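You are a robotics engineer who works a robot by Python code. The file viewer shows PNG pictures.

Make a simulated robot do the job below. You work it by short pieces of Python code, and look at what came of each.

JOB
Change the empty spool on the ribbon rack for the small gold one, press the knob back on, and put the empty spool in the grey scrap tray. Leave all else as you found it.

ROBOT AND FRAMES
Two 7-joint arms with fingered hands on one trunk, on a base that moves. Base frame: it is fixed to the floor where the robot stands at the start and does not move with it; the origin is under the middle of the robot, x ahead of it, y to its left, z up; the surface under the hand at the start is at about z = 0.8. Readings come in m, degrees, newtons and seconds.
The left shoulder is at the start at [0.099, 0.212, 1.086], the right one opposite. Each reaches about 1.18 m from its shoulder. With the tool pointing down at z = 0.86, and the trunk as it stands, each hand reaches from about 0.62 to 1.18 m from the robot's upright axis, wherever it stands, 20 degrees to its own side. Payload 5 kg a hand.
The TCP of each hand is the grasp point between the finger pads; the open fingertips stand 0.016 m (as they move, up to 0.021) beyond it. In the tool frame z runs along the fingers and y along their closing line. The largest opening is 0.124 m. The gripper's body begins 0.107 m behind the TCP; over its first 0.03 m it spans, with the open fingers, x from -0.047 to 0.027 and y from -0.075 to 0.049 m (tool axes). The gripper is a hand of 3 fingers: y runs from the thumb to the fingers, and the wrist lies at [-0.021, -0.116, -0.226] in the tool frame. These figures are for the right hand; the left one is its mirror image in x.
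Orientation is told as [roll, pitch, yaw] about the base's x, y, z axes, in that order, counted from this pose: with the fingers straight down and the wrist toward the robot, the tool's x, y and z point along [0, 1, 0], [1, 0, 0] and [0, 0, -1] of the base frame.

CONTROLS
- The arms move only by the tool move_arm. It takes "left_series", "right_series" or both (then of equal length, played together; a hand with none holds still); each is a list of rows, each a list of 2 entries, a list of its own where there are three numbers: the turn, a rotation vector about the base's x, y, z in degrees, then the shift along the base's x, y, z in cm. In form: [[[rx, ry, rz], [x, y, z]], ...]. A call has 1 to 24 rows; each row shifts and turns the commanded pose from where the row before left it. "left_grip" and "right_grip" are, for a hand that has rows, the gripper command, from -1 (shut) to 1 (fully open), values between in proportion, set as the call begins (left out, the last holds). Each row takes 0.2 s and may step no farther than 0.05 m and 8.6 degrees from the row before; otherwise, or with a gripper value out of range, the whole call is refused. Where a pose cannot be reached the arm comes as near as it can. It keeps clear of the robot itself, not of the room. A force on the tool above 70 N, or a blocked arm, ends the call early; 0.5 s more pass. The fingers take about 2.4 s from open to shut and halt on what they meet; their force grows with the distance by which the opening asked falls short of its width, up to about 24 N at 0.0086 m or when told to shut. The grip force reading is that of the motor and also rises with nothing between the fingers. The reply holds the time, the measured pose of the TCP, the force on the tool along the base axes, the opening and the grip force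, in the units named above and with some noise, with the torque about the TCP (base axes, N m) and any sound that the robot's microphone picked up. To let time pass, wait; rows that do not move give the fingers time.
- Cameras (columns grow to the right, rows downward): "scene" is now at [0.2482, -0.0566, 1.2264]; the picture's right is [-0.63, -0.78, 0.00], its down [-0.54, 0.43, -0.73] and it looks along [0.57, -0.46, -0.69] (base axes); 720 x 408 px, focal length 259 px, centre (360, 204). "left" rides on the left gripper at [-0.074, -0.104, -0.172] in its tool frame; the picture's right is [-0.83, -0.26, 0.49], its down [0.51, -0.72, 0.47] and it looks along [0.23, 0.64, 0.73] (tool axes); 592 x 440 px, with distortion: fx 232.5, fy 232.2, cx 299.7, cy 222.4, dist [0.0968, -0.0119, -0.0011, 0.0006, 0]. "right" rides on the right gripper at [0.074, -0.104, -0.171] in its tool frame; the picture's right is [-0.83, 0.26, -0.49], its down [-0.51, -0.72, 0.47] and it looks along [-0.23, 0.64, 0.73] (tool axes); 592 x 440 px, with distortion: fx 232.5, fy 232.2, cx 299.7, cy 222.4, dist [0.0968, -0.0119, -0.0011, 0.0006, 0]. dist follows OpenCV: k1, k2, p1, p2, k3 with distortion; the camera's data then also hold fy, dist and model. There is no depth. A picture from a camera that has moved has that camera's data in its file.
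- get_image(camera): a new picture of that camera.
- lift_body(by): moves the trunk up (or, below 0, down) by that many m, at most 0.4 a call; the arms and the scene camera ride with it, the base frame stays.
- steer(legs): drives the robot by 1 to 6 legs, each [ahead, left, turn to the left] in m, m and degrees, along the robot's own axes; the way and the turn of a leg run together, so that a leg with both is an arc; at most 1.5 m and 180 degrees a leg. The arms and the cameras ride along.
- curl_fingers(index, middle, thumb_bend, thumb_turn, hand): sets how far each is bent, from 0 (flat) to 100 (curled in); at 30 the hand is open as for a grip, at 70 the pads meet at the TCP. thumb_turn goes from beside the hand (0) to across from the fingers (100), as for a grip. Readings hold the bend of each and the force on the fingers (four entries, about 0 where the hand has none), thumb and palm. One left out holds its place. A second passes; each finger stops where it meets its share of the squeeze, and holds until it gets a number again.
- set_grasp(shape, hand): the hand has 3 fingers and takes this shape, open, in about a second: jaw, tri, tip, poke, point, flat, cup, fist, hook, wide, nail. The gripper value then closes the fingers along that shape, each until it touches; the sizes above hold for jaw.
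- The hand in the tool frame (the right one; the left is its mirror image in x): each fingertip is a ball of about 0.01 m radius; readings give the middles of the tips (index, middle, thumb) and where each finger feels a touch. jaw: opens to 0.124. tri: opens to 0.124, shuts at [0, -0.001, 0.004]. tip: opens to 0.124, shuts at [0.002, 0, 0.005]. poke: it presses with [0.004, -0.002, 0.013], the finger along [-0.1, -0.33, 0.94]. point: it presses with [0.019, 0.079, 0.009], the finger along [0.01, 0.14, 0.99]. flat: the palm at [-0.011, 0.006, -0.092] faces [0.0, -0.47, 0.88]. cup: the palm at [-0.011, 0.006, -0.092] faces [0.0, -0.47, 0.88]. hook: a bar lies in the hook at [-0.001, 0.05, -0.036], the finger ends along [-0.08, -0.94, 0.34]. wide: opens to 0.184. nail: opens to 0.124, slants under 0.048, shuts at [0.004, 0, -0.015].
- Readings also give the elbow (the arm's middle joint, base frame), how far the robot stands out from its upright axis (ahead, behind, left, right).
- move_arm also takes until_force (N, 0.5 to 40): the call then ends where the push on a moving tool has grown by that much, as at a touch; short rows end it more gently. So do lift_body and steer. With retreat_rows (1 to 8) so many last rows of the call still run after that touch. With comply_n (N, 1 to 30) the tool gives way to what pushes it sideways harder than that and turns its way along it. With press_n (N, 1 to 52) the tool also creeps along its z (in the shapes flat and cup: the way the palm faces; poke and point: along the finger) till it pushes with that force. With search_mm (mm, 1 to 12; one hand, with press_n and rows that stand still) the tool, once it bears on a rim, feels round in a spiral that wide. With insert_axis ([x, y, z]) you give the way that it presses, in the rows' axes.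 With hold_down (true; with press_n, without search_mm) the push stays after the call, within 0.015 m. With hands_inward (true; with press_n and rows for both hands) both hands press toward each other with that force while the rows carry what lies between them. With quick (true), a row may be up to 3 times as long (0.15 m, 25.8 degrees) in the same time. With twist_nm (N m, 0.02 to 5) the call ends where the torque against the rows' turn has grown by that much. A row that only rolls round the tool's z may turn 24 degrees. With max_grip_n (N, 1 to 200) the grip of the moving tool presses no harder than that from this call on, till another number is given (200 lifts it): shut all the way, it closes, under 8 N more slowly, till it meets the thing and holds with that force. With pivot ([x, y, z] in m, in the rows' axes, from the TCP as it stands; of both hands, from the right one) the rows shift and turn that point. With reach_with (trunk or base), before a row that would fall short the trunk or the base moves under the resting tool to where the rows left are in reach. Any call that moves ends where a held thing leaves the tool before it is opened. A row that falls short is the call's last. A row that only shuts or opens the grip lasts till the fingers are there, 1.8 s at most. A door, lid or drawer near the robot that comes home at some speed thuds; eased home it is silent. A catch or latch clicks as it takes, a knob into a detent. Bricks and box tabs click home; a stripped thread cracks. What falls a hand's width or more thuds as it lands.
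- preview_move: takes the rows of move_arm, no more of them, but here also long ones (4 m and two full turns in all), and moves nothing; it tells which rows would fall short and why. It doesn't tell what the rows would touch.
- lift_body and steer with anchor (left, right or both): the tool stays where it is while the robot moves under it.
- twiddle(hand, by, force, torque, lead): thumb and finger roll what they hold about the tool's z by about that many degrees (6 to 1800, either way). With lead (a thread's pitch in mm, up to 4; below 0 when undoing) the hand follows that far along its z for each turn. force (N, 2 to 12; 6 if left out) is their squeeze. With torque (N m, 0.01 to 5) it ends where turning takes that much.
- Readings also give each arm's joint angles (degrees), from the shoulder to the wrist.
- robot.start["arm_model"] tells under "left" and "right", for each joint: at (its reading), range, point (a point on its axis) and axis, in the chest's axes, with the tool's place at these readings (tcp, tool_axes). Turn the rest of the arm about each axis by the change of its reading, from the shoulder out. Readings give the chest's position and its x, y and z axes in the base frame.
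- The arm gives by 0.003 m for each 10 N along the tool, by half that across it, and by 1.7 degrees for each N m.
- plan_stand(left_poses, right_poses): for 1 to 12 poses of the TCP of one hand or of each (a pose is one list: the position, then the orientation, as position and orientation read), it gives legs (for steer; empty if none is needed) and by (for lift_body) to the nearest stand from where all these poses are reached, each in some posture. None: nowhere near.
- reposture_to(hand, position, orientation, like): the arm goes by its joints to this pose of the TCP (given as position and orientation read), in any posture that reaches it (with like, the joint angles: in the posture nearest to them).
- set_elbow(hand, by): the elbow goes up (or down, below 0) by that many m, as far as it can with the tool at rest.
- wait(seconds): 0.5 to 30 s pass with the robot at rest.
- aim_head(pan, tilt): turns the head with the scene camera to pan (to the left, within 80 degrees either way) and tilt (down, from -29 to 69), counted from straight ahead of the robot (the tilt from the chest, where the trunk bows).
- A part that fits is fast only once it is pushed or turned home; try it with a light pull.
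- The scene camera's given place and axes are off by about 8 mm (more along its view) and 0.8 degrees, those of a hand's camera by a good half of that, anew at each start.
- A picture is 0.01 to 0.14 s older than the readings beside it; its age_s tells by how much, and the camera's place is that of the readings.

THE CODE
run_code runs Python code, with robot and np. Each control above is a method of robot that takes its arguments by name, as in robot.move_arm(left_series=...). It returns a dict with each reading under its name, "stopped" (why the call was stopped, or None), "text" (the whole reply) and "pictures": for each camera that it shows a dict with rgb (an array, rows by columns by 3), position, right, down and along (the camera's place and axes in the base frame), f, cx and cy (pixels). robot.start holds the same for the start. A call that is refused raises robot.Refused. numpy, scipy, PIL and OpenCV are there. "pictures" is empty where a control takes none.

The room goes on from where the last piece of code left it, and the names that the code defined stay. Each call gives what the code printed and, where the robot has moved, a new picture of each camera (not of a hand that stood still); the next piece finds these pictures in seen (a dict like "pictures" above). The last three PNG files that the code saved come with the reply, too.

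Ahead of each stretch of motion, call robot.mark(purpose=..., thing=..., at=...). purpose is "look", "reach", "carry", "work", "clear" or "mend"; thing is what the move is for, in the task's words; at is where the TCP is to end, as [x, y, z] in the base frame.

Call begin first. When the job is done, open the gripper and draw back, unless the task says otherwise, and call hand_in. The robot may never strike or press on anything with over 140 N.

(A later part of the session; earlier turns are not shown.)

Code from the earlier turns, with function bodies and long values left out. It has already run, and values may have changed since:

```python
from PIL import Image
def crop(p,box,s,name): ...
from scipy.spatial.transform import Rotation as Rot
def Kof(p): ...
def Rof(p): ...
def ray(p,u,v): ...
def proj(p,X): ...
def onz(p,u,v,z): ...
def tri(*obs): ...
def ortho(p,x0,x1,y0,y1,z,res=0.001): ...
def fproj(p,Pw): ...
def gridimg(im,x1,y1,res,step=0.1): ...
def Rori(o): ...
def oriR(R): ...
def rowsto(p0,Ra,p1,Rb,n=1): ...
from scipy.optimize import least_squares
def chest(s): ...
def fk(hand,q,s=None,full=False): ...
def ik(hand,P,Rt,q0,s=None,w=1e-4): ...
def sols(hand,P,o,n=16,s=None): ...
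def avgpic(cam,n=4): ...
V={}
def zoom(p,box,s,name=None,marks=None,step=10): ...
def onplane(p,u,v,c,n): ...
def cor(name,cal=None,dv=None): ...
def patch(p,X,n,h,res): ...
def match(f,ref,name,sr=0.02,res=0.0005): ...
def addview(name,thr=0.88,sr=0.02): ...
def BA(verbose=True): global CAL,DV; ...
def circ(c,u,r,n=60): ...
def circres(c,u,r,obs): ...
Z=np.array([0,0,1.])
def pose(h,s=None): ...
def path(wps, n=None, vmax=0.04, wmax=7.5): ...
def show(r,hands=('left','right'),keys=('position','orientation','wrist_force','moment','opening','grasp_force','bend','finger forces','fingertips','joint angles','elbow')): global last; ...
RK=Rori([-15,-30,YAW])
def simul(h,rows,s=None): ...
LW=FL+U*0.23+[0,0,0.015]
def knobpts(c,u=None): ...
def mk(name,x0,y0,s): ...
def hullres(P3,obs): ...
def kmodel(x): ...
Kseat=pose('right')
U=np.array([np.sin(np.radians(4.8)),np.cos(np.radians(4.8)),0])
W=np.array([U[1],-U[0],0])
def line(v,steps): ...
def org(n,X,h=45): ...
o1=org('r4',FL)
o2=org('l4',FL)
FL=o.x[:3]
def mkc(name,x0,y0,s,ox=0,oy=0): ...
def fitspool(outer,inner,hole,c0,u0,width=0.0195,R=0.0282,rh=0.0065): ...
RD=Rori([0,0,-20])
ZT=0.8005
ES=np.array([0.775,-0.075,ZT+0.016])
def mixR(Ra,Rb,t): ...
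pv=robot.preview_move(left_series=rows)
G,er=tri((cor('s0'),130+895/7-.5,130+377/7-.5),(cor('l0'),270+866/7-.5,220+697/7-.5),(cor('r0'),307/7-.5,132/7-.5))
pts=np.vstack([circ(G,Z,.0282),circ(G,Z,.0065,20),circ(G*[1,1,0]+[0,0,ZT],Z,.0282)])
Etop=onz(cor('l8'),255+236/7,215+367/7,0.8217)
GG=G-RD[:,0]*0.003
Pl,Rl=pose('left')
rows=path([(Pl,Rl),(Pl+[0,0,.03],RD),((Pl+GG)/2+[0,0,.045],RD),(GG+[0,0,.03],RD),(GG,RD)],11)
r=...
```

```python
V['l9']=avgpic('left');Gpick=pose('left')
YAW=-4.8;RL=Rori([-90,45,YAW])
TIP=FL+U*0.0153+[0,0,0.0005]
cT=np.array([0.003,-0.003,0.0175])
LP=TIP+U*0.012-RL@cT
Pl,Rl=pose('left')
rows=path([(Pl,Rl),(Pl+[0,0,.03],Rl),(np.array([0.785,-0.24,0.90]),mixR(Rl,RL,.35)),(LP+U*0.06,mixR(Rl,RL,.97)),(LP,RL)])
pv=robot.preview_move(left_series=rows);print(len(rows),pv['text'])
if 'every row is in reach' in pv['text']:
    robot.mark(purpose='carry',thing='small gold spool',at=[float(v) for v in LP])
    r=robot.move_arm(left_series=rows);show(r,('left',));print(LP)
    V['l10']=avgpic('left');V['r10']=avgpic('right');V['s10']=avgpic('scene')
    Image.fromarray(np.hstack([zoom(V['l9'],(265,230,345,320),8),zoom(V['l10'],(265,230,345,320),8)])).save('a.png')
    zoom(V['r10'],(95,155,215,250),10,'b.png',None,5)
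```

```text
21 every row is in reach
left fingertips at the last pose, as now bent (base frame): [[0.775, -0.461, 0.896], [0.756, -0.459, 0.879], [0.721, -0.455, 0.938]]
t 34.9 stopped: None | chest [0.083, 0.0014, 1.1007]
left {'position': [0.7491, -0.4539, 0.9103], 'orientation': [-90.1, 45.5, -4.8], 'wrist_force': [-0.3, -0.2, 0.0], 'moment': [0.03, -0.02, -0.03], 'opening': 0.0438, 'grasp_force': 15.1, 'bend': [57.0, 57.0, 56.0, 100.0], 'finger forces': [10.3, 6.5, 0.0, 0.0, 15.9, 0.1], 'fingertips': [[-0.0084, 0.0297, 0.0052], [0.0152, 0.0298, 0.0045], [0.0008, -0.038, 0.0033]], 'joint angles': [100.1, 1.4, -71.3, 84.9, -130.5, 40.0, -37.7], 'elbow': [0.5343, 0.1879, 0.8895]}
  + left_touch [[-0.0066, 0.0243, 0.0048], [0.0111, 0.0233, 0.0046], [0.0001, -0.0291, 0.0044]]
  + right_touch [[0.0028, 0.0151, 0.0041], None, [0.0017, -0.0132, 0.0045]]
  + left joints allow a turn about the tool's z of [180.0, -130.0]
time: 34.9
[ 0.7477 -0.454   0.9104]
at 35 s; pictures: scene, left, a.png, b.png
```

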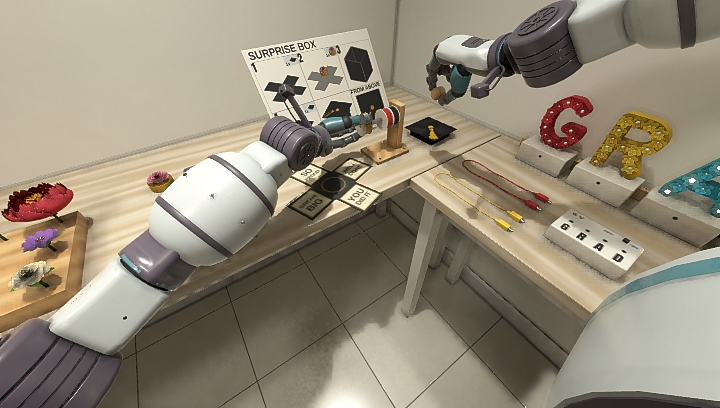

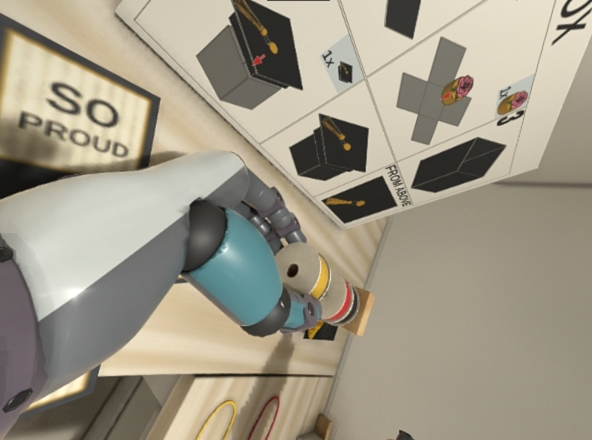

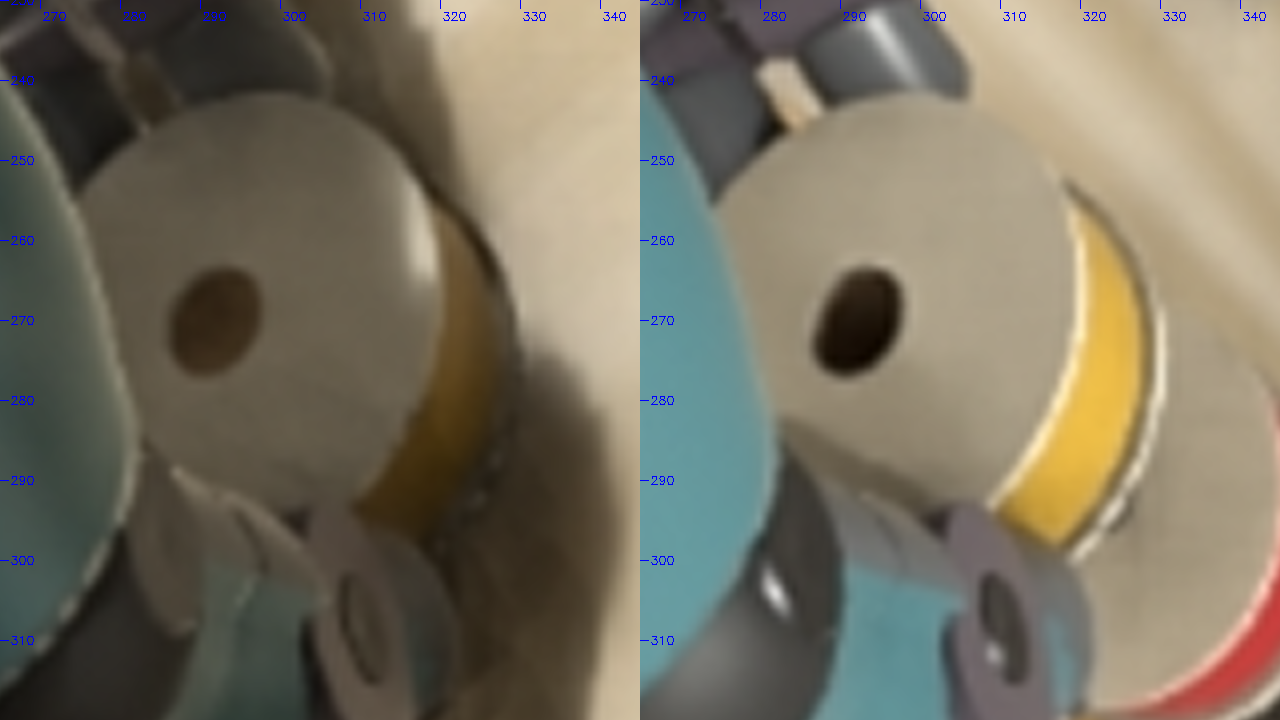

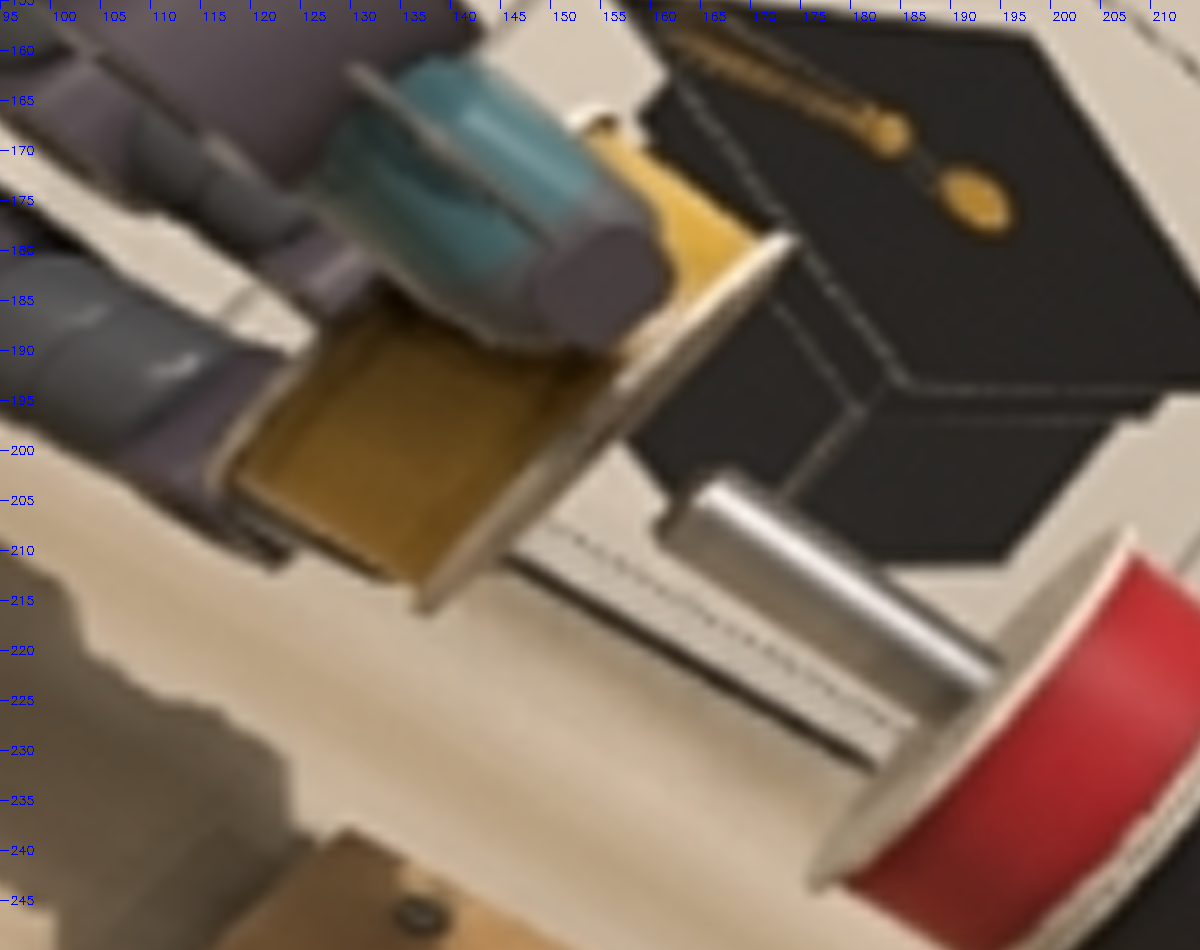

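```python
for n in('l10','r10','l9'): addview(n,0.93,sr=0.006)
BA(False)
g=mkc('l10',265,230,8,640);h=mkc('r10',95,155,10)
outer=[g(722,190),g(770,145),g(830,111),g(915,93),g(965,103),g(1060,185),g(1082,260),g(1079,340),g(1050,420),g(1000,495),h(597,105),h(572,120),h(212,478),h(235,420),h(290,352)]
inner=[g(1100,207),g(1140,262),g(1161,340),g(1152,430),g(1120,500),g(1075,555),h(797,238),h(420,611),h(500,555),h(620,440),h(740,305),h(625,380),h(720,280)]
hole=[g(872,266),g(901,295),g(896,340),g(872,367),g(843,376),g(814,345),g(822,300),g(845,275)]
Pl,Rl=pose('left')
gc,gu=fitspool(outer,inner,hole,Pl+Rl@[.003,-.003,-.003],U)
print('gold in tool',Rl.T@(gc-Pl),Rl.T@gu,'axis (W,z) deg',np.degrees(gu@W),np.degrees(gu[2]))
# refit former flange centre and peg with the present calibration
a=mk('s0',355,92,14);b=mk('r0',175,92,10);c=mk('r1',245,255,12);d=mk('l1',325,280,12);f=mk('l4',*o2,11);e=mk('r4',*o1,11)
obs=[a(250,252),a(300,280),a(337,340),a(355,420),a(350,500),a(300,550),a(250,525),a(200,290),a(181,330),b(425,100),b(380,120),b(330,175),b(290,240),b(263,310),b(265,360),b(295,381),b(340,360),b(450,130),b(445,180),
 c(500,255),c(550,228),c(610,218),c(670,237),c(719,330),c(715,450),c(690,540),c(650,620),c(272,620),c(270,700),c(285,770),
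 d(400,168),d(330,190),d(260,255),d(225,350),d(235,450),d(300,550),d(400,608),d(500,188),d(575,250),d(625,340),d(632,430),
 f(350,325),f(300,395),f(272,460),f(440,245),f(560,213),f(680,243),f(760,335),f(793,480),f(770,610),f(700,720),f(610,793)]
o=least_squares(lambda x:circres(x[:3],U,x[3],obs),np.r_[FL,0.028],x_scale=.001,diff_step=1e-4);print(o.x);FL=o.x[:3]
k=mk('r6',150,190,16);m=mk('l4',288,262,28)
pobs=[k(180,322),k(300,405),k(450,508),k(585,597),k(290,187),k(400,265),k(540,362),k(700,475),m(237,480),m(262,380),m(320,295),m(640,365),m(703,500),m(660,640),m(520,715)]
def pmodel(x): c0=FL+W*x[0]+Z*x[1];return np.vstack([circ(c0+U*.0148,U,x[2],90),circ(c0+U*.0006,U,x[2],90)])
def pmodel2(x): c0=FL+W*x[0]+Z*x[1];return np.vstack([circ(c0+U*.0148,U,x[2],90),circ(c0-U*.03,U,x[2],90)])
fp=lambda x:np.r_[hullres(pmodel2(x),pobs[:8]),hullres(pmodel(x),pobs[8:])]
o=least_squares(fp,[0,0,.006],jac=lambda x:np.array([(fp(x+e_)-fp(x-e_))/2e-4 for e_ in np.eye(3)*1e-4]).T,x_scale=.001);print('peg',o.x,o.fun.round(1))
TIP=FL+W*o.x[0]+Z*o.x[1]+U*.0153
far=gc-gu*0.0203
for nm,pt in(('far hole',far),('near hole',gc)): dd=pt-TIP;print(nm,'W,U,z mm',np.array([dd@W,dd@U,dd[2]])*1000)
pts=np.vstack([circ(gc,gu,.0282),circ(gc-gu*.0195,gu,.0282),circ(gc,gu,.0065,20),circ(TIP,U,.006,20),circ(FL-U*.0215,U,.0282)])
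zoom(V['l10'],(265,230,355,325),10,'a.png',fproj(cor('l10'),pts),5);zoom(V['r10'],(105,155,215,250),10,'b.png',fproj(cor('r10'),pts),5)
```

```text
l10 18 matches
r10 23 matches
l9 8 matches
res [ 1.1  0.9  0.7  0.4 -0.1 -0.5 -0.4 -0.2 -0.2  0.2 -0.7 -0.4  0.  -0.8 -1.  -0.   0.   0.3  0.6  0.4  0.2 -1.  -0.5 -0.8 -0.5  0.1  1.3  0.2 -0.2 -0.6 -0.2
 -0.   0.2 -0.5 -0.6 -0.5  0.1 -0. ]
gold in tool [ 0.0003 -0.0029 -0.0011] [-0.0213  0.0316 -0.9993] axis (W,z) deg 2.071346749412994 -0.5068963804332854
[ 0.7407 -0.4982  0.9099  0.0283]
peg [-0.0007  0.0012  0.006 ] [-0.1 -0.2 -0.4 -0.4  0.1  0.2  0.2  0.3  0.5  0.8  0.4 -1.  -0.   0.2 -0.2]
far hole W,U,z mm [ 2.2925 10.3301  1.2535]
near hole W,U,z mm [ 3.0264 30.6161  1.0739]
at 35 s; pictures: a.png, b.png
```

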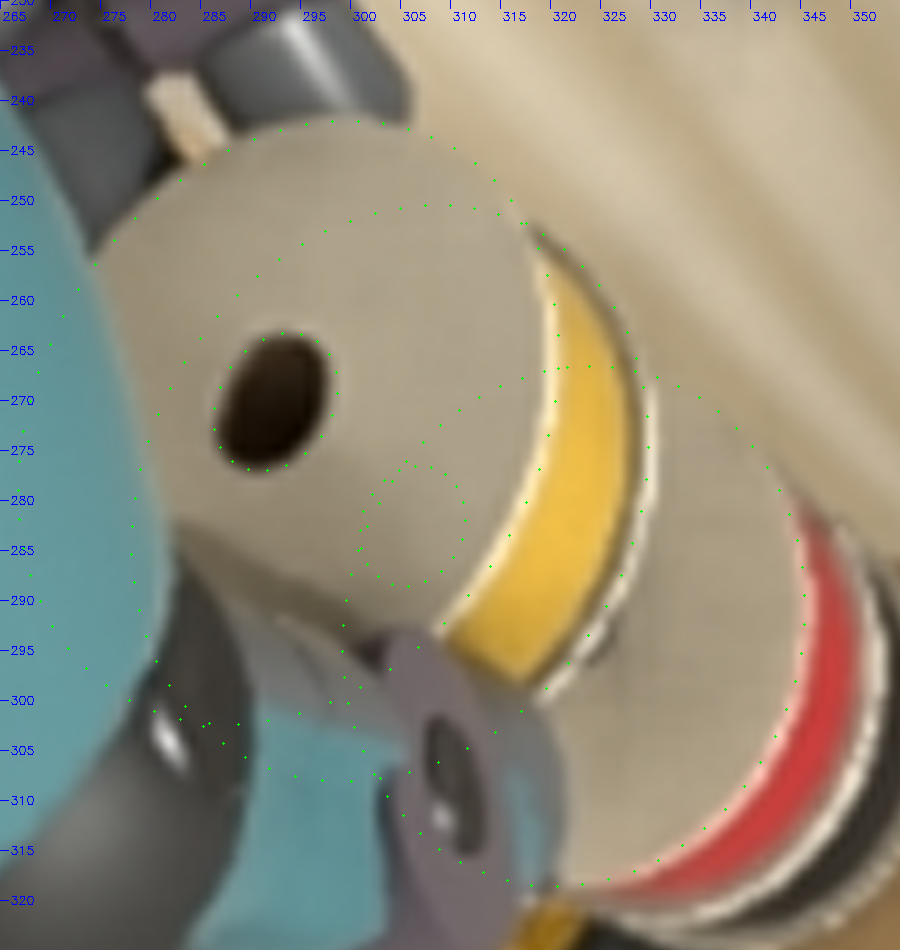

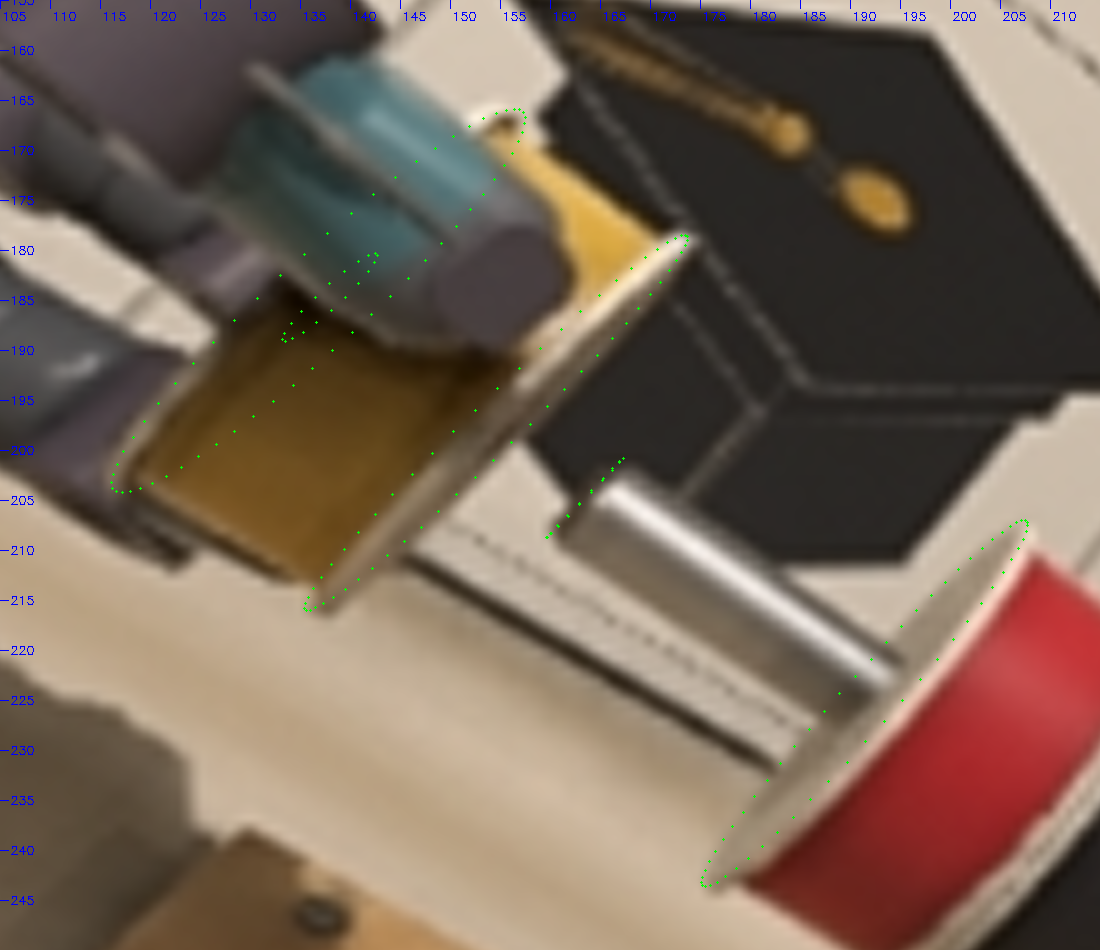

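```python
farT=Rl.T@(far-Pl);guT=Rl.T@gu
dv=-W*0.0022-Z*0.0008-U*0.007
robot.mark(purpose='carry',thing='small gold spool',at=[float(v) for v in Pl+dv-U*0.039])
r=robot.move_arm(left_series=[[[0,0,0.5],[float(v) for v in dv*50]]]*2,pivot=[float(v) for v in far-Pl]);show(r,('left',))
V['l11']=avgpic('left');V['r11']=avgpic('right')
for n in('l11','r11'): addview(n,0.93,sr=0.006)
BA(False)
def toolfromcam(n,ref,Pref,Rref):
    # tool pose at view n, carried by the calibrated camera pose
    a_,b_=cor(ref),cor(n);M=Rof(b_)@Rof(a_).T;return b_['position']+M@(Pref-a_['position']),M@Rref
P2,R2=toolfromcam('l11','l10',Pl,Rl)
for nm,(p_,r_) in(('cam',(P2,R2)),('read',pose('left'))):
    dd=p_+r_@farT-TIP;print(nm,np.array([dd@W,dd@U,dd[2]])*1000,np.degrees((r_@guT)@W),np.degrees((r_@guT)[2]))
f2=P2+R2@farT;u2=R2@guT
pts=np.vstack([circ(f2+u2*.0008,u2,.0282),circ(TIP,U,.006,20),circ(FL-U*.0215,U,.0282)])
zoom(V['r11'],(115,160,215,250),10,'b.png',fproj(cor('r11'),pts),5)
```

```text
t 35.7 stopped: None | chest [0.0829, 0.0013, 1.1007]
left {'position': [0.7467, -0.4623, 0.9114], 'orientation': [-90.0, 45.4, -4.0], 'wrist_force': [0.9, -0.1, -0.3], 'moment': [0.02, -0.01, 0.0], 'opening': 0.0438, 'grasp_force': 15.0, 'bend': [57.0, 57.0, 56.0, 100.0], 'finger forces': [10.3, 6.6, 0.0, 0.0, 15.9, 0.1], 'fingertips': [[-0.0084, 0.0297, 0.0052], [0.0152, 0.0298, 0.0045], [0.0003, -0.0377, 0.0032]], 'joint angles': [99.6, 0.6, -71.1, 85.0, -132.9, 40.8, -35.8], 'elbow': [0.5342, 0.184, 0.8837]}
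  + left_touch [[-0.0058, 0.0238, 0.0046], [0.0102, 0.0227, 0.0043], [0.0002, -0.0299, 0.0043]]
  + right_touch [[0.0041, 0.0153, 0.0036], None, [0.0024, -0.0127, 0.0048]]
  + left joints allow a turn about the tool's z of [30.0, -140.0]
time: 35.7
l11 18 matches
r11 23 matches
cam [-0.2567  4.3571  0.7794] 1.1824451469488684 -0.43151834071851497
read [0.8451 1.7194 2.3246] 1.343780204672887 -0.43311500729904656
at 36 s; pictures: scene, left, b.png
```

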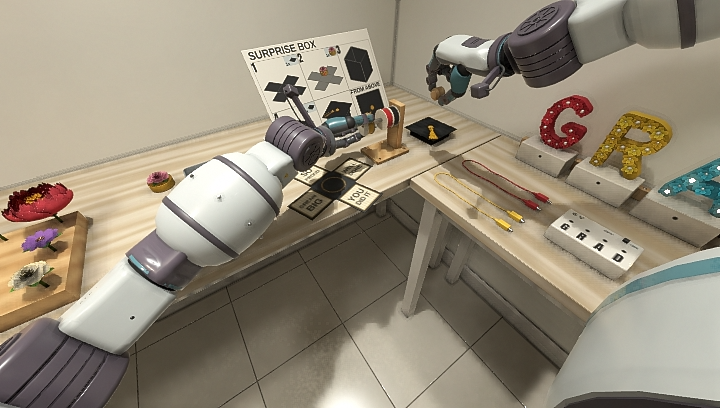

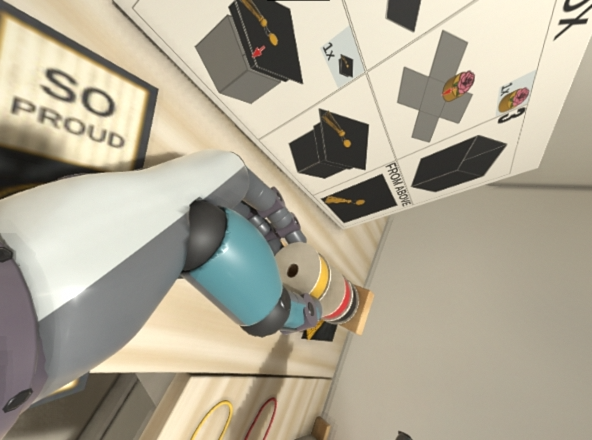

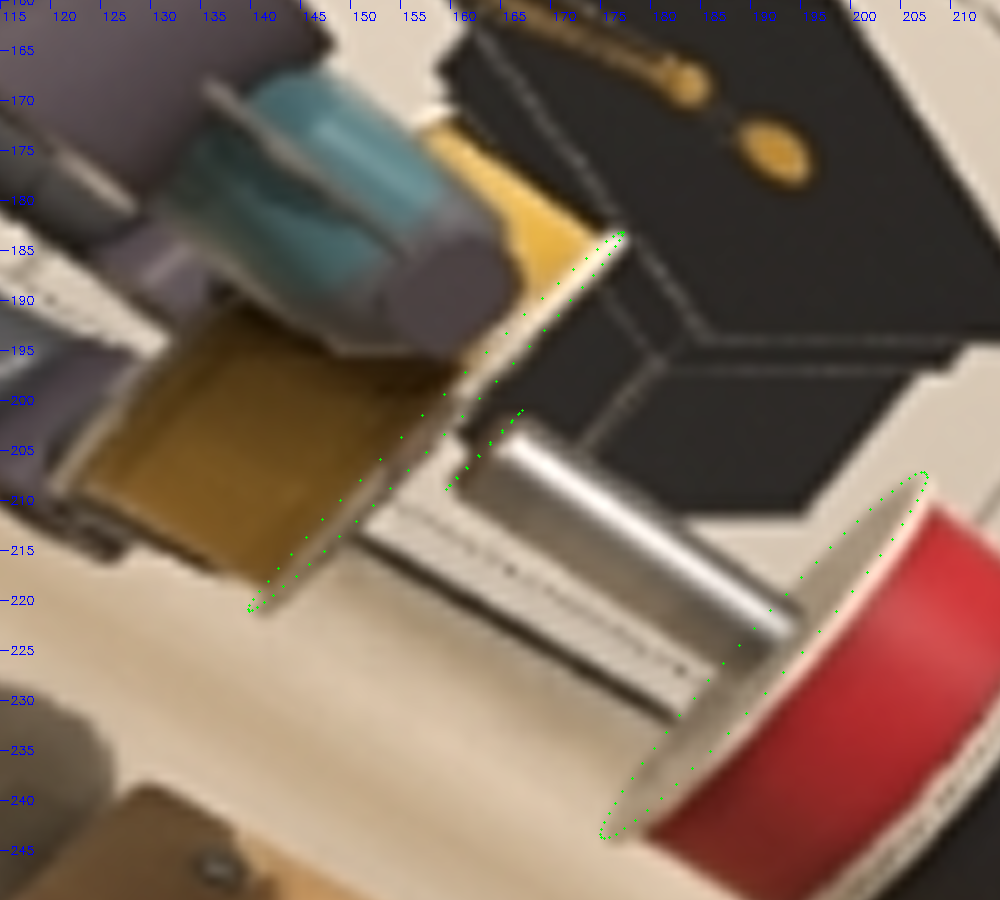

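```python
Pstart=pose('left')[0]
rows=[[[0,0,0],[float(v) for v in (-Z*0.0008-U*0.002)*100]]]+line(-U,[.002,.002,.003,.004,.005,.005,.005,.005,.004,.003])
robot.mark(purpose='work',thing='small gold spool',at=[float(v) for v in Pstart-U*0.04])
r=robot.move_arm(left_series=rows,until_force=5);show(r,('left',));print('went',(Pstart-pose('left')[0])@U)
V['l12']=avgpic('left');V['r12']=avgpic('right')
zoom(V['r12'],(115,160,225,260),10,'b.png',None,5);zoom(V['l12'],(265,230,355,325),10,'a.png',None,5)
```

```text
t 38.4 stopped: None | chest [0.0831, 0.0012, 1.1004]
left {'position': [0.7412, -0.4991, 0.9088], 'orientation': [-90.1, 45.4, -4.1], 'wrist_force': [2.5, -0.1, -0.7], 'moment': [-0.03, -0.01, -0.01], 'opening': 0.044, 'grasp_force': 15.2, 'bend': [57.0, 57.0, 56.0, 100.0], 'finger forces': [11.0, 7.5, 0.0, 0.0, 15.6, 0.1], 'fingertips': [[-0.0077, 0.0304, 0.0047], [0.0164, 0.0302, 0.0049], [-0.0002, -0.0376, 0.0034]], 'joint angles': [106.1, -2.3, -79.3, 80.5, -132.9, 35.3, -27.6], 'elbow': [0.5483, 0.1579, 0.9301]}
  + left_touch [[-0.0061, 0.0236, 0.0055], [0.0118, 0.0225, 0.0054], [-0.0002, -0.0302, 0.004]]
  + right_touch [[0.0044, 0.0146, 0.004], None, [0.0028, -0.0134, 0.0045]]
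  + left joints allow a turn about the tool's z of [20.0, -110.0]
time: 38.4
went 0.0371311653587095
at 38 s; pictures: scene, left, b.png, a.png
```

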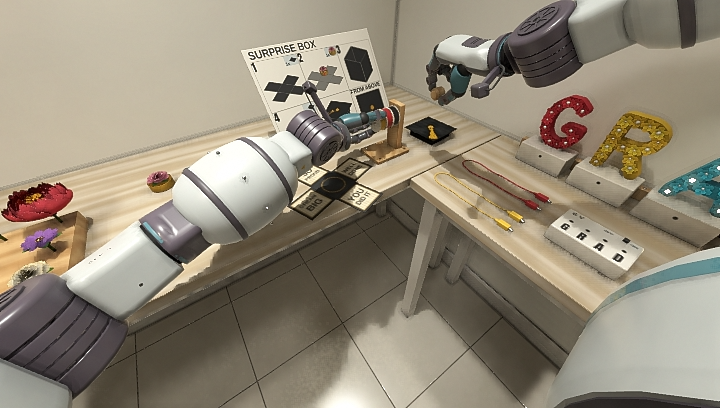

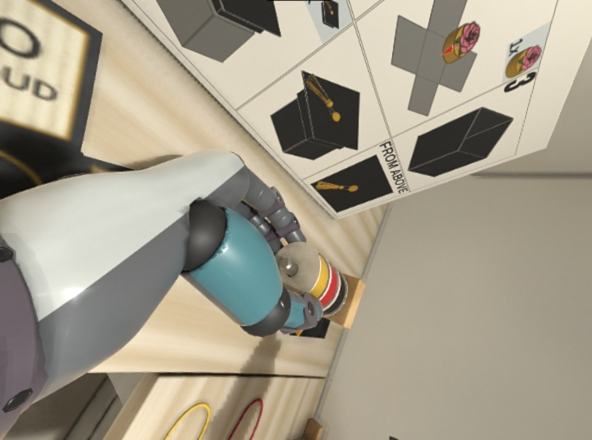

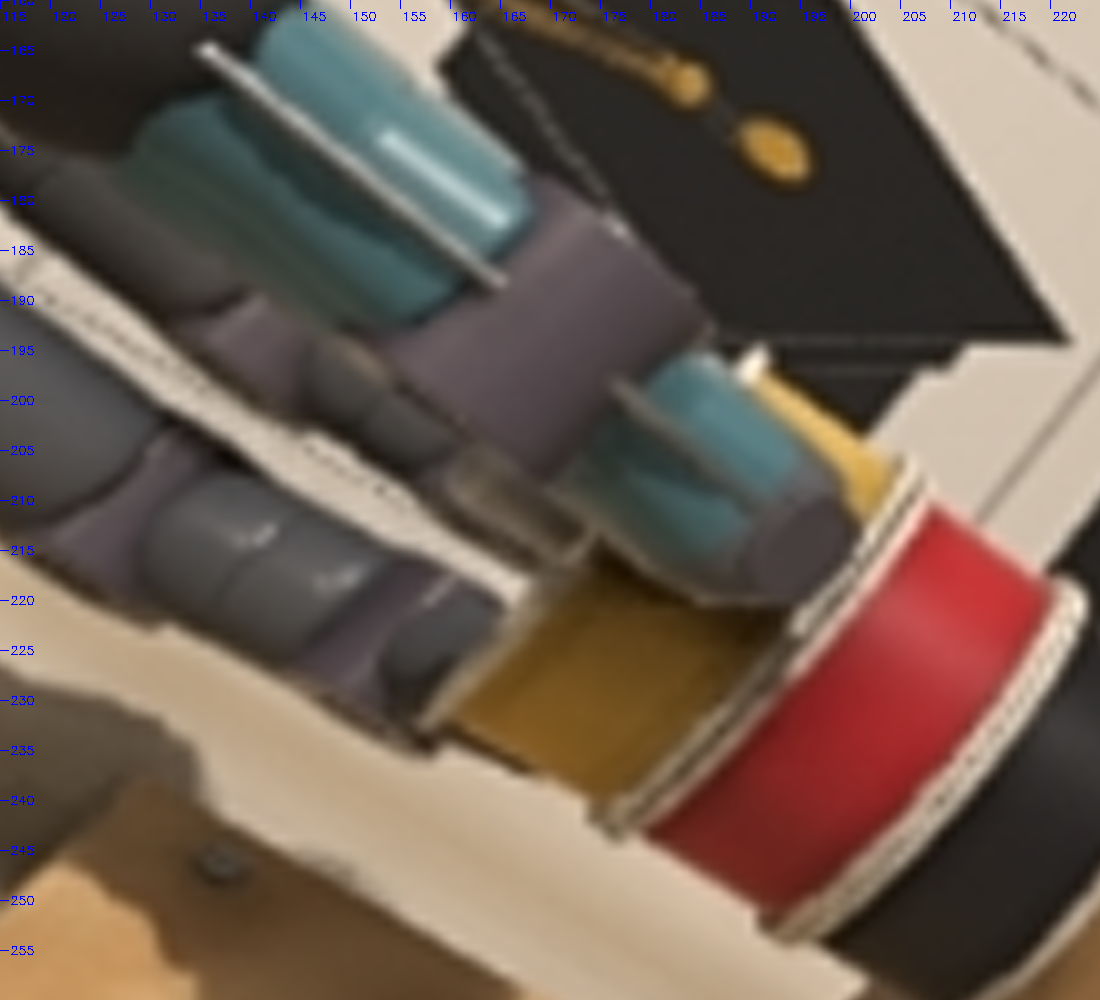

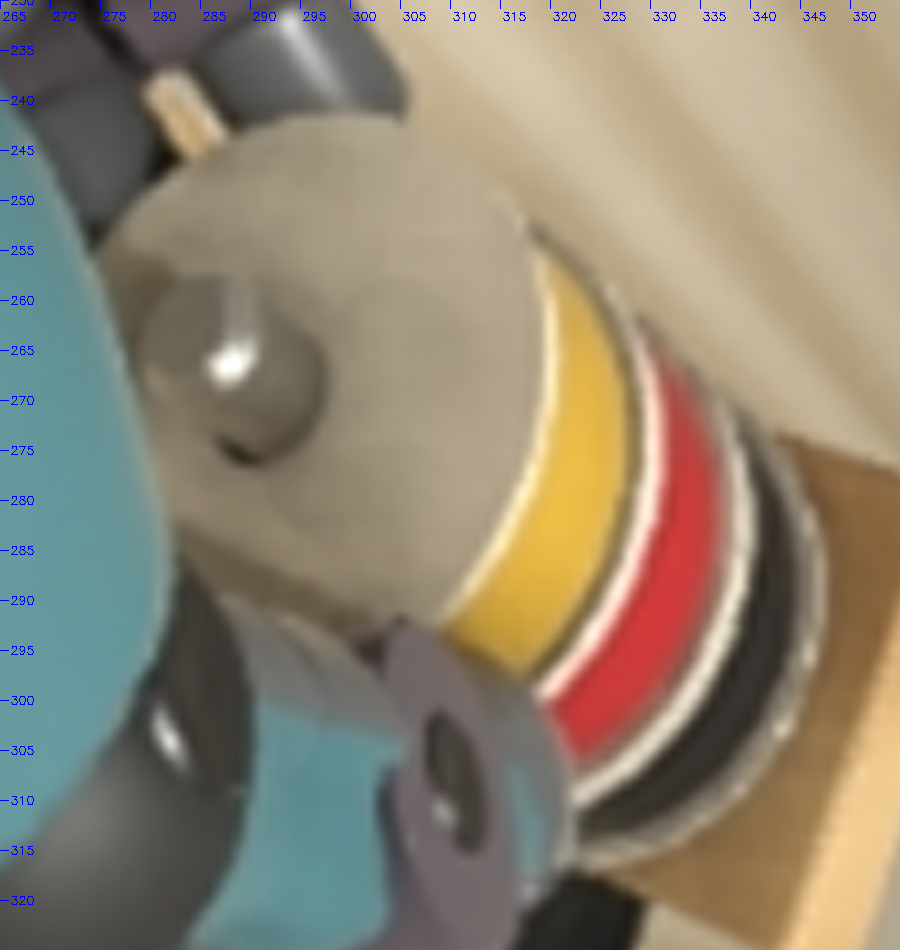

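```python
robot.mark(purpose='clear',thing='small gold spool',at=[float(v) for v in LW])
r=robot.move_arm(left_series=[[[0,0,0],[0,0,0]]],left_grip=0.25);show(r,('left',))
V['r13']=avgpic('right');V['s13']=avgpic('scene')
Image.fromarray(np.hstack([zoom(V[n],(272,250,322,295),12,None,None,5) for n in('r2','r13')])).save('a.png')
zoom(V['r13'],(115,160,225,260),10,'b.png',None,5)
```

```text
t 39.9 stopped: None | chest [0.0829, 0.0013, 1.1004]
left {'position': [0.7407, -0.4991, 0.9088], 'orientation': [-90.0, 45.6, -4.1], 'wrist_force': [-0.4, -0.6, -0.2], 'moment': [0.0, 0.01, 0.01], 'opening': 0.0765, 'grasp_force': 0.0, 'bend': [45.0, 45.0, 46.0, 99.0], 'finger forces': [0.0, 0.0, 0.1, 0.0, 0.1, 0.0], 'fingertips': [[-0.0083, 0.0496, 0.0047], [0.0151, 0.0491, 0.0046], [0.0005, -0.0507, 0.0029]], 'joint angles': [106.1, -2.3, -79.3, 80.6, -132.9, 35.3, -27.6], 'elbow': [0.551, 0.1524, 0.9345]}
  + left_mean force [0.54, 0.37, -0.39]
  + right_mean force [-0.03, 0.01, -0.02]
  + right_touch [[0.0037, 0.0143, 0.0039], None, [0.0031, -0.0132, 0.0051]]
  + left joints allow a turn about the tool's z of [20.0, -110.0]
time: 39.9
at 40 s; pictures: scene, left, a.png, b.png
```

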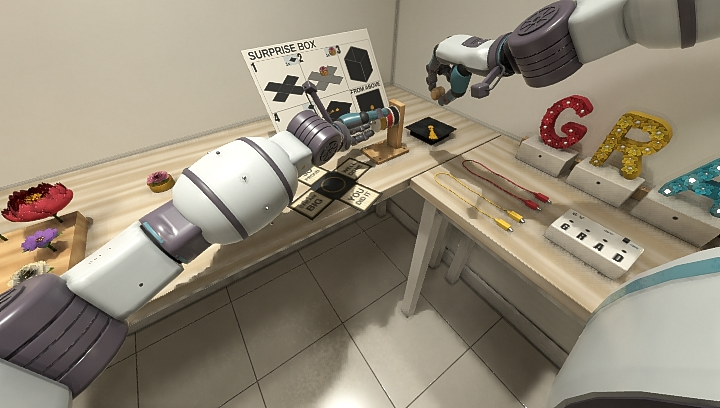

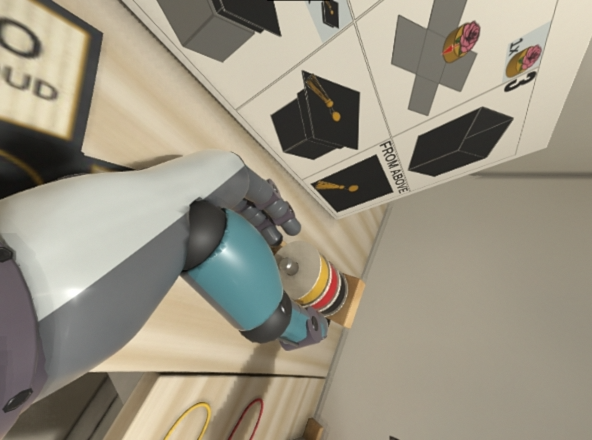

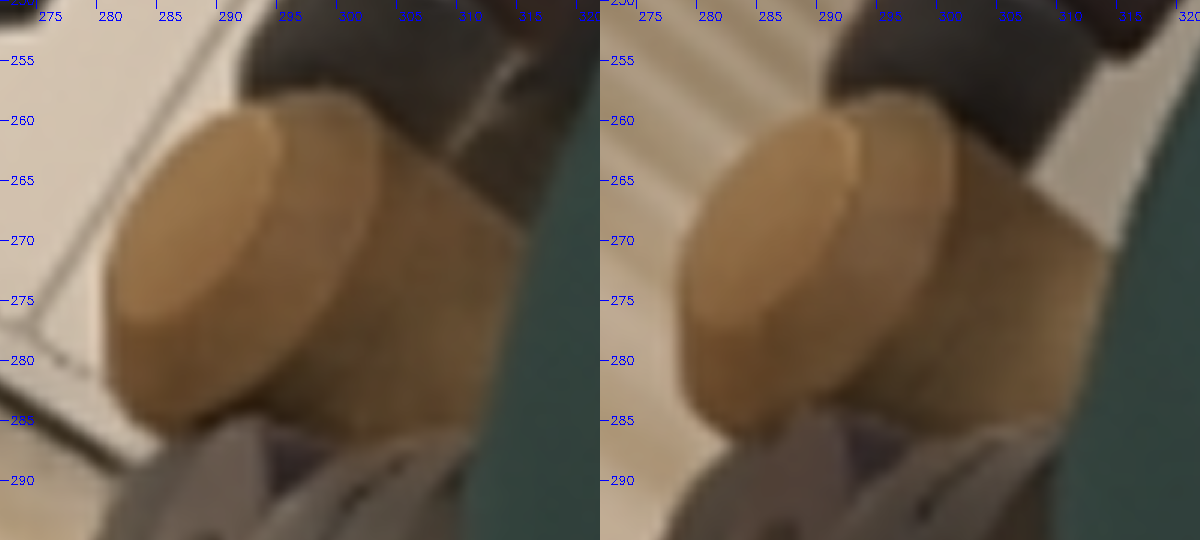

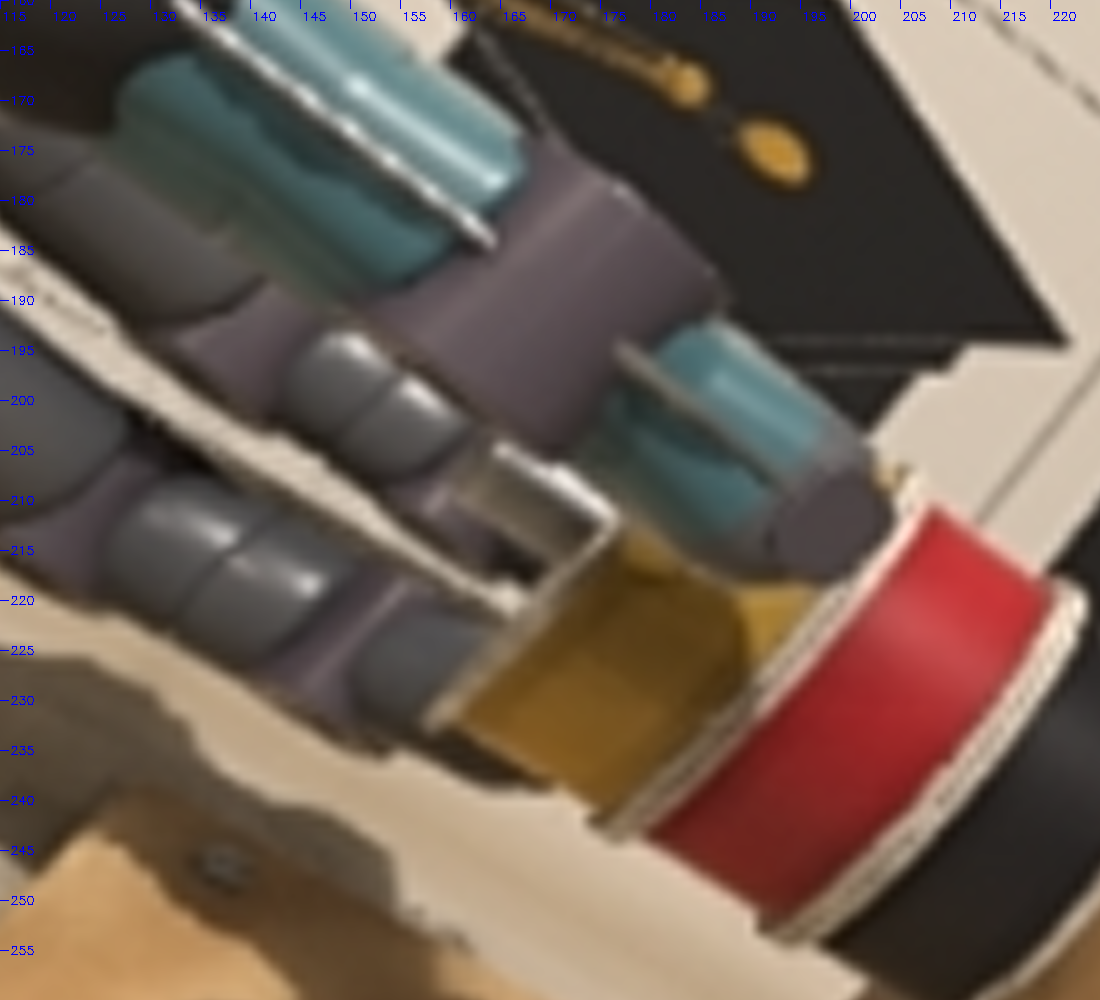

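```python
Pl,Rl=pose('left');Pr,Rr_=pose('right')
KP=Kseat[0]+U*0.020
rl=path([(Pl,Rl),(Pl+U*0.06,RL),(LW,RL)],9)
rr=path([(Pr,Rr_),(np.array([0.68,-0.462,0.968]),RK),(KP+U*0.012+[-0.006,0,0.008],RK),(KP,Kseat[1])],12)
rl=rl+line(U,[0]*6);rr=line(U,[0]*3)+rr
print((Pr+np.cumsum(np.array(rr)[:,1],0)/100).round(3))
pv=robot.preview_move(left_series=rl,right_series=rr);print(pv['text'])
if 'every row is in reach' in pv['text']:
    robot.mark(purpose='carry',thing='knob',at=[float(v) for v in KP])
    r=robot.move_arm(left_series=rl,right_series=rr);show(r);print(KP)
    for cam in('right','left'): V[cam[0]+'14']=avgpic(cam)
    for n in('l14','r14','l2','l3'): addview(n,0.93,sr=0.006)
    BA()
    Image.fromarray(np.hstack([zoom(V[n],(272,250,322,295),12,None,None,5) for n in('r2','r14')])).save('a.png')
    Image.fromarray(np.hstack([zoom(V[n],(332,285,382,335),12,None,None,5) for n in('l2','l14')])).save('b.png')
```

```text
[[ 0.62  -0.591  0.998]
 [ 0.62  -0.591  0.998]
 [ 0.62  -0.591  0.998]
 [ 0.622 -0.579  0.997]
 [ 0.627 -0.555  0.996]
 [ 0.634 -0.529  0.993]
 [ 0.643 -0.506  0.989]
 [ 0.653 -0.487  0.983]
 [ 0.665 -0.473  0.977]
 [ 0.677 -0.463  0.97 ]
 [ 0.691 -0.459  0.96 ]
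 [ 0.711 -0.455  0.945]
 [ 0.729 -0.452  0.928]
 [ 0.737 -0.455  0.917]
 [ 0.74  -0.464  0.913]]
every row is in reach
left fingertips at the last pose, as now bent (base frame): [[0.8, -0.278, 0.894], [0.783, -0.277, 0.877], [0.723, -0.27, 0.959]]
right fingertips at the last pose, as now bent (base frame): [[0.759, -0.464, 0.919], [0.702, -0.455, 0.975], [0.724, -0.461, 0.9]]
t 43.5 stopped: None | chest [0.0829, 0.0014, 1.1011]
left {'position': [0.7615, -0.2713, 0.9209], 'orientation': [-90.0, 44.5, -4.4], 'wrist_force': [-1.1, -0.1, 0.1], 'moment': [0.02, 0.03, -0.02], 'opening': 0.0765, 'grasp_force': 0.1, 'bend': [45.0, 45.0, 46.0, 99.0], 'finger forces': [0.0, 0.1, 0.0, 0.0, 0.0, 0.1], 'fingertips': [[-0.0083, 0.0496, 0.0047], [0.0151, 0.0491, 0.0046], [0.0001, -0.0498, 0.0027]], 'joint angles': [108.3, 24.4, -80.3, 100.8, -120.1, 31.1, -35.8], 'elbow': [0.5306, 0.3762, 0.9573]}
right {'position': [0.7384, -0.4623, 0.9147], 'orientation': [-15.0, -30.0, -4.8], 'wrist_force': [-0.7, -0.5, -0.1], 'moment': [-0.03, 0.0, -0.03], 'opening': 0.0215, 'grasp_force': 24.1, 'bend': [63.0, 100.0, 64.0, 100.0], 'finger forces': [21.5, 0.1, 0.1, 0.1, 21.6, 0.1], 'fingertips': [[0.0029, 0.0197, 0.0049], [-0.0129, -0.002, -0.0708], [0.0014, -0.0199, 0.0048]], 'joint angles': [11.7, 128.6, -1.5, 127.0, 9.5, -51.4, 114.9], 'elbow': [0.2549, -0.5842, 1.3443]}
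  + right_touch [[0.0036, 0.0152, 0.0037], None, [0.0027, -0.0126, 0.0036]]
  + left joints allow a turn about the tool's z of [190.0, -360.0]
  + right joints allow a turn about the tool's z of [100.0, -340.0]
time: 43.5
[ 0.7401 -0.4641  0.9127]
l14 34 matches
r14 23 matches
l2 34 matches
l3 33 matches
  l0 27 rms 0.08 max 0.21
  l1 34 rms 0.05 max 0.15
  l10 18 rms 0.07 max 0.25
  l11 18 rms 0.05 max 0.12
  l14 34 rms 0.07 max 0.25
  l2 34 rms 0.06 max 0.17
  l3 33 rms 0.06 max 0.16
  l4 18 rms 0.06 max 0.15
  l5 12 rms 0.08 max 0.19
  l6 19 rms 0.07 max 0.22
  l7 6 rms 0.05 max 0.12
  l8 5 rms 0.04 max 0.08
  l9 8 rms 0.08 max 0.2
  r0 31 rms 0.08 max 0.24
  r1 28 rms 0.06 max 0.19
  r10 23 rms 0.03 max 0.11
  r11 23 rms 0.03 max 0.14
  r14 23 rms 0.05 max 0.14
  r2 24 rms 0.07 max 0.19
  r3 25 rms 0.05 max 0.13
  r4 23 rms 0.04 max 0.1
  r6 23 rms 0.04 max 0.17
  s0 46 rms 0.05 max 0.2
  s1 36 rms 0.04 max 0.12
  s4 26 rms 0.04 max 0.22
  s7 44 rms 0.04 max 0.19
scene [-2.  -1.1 -2. ] [-0.12 -0.31  0.59]
right [ 6.  -2.9  6.7] [ 0.25 -0.36 -0.04]
left [ 1.5  1.7 -5.6] [-0.01 -0.17 -0.06]
card z 0.8016820550491934
at 43 s; pictures: scene, right, left, a.png, b.png
```

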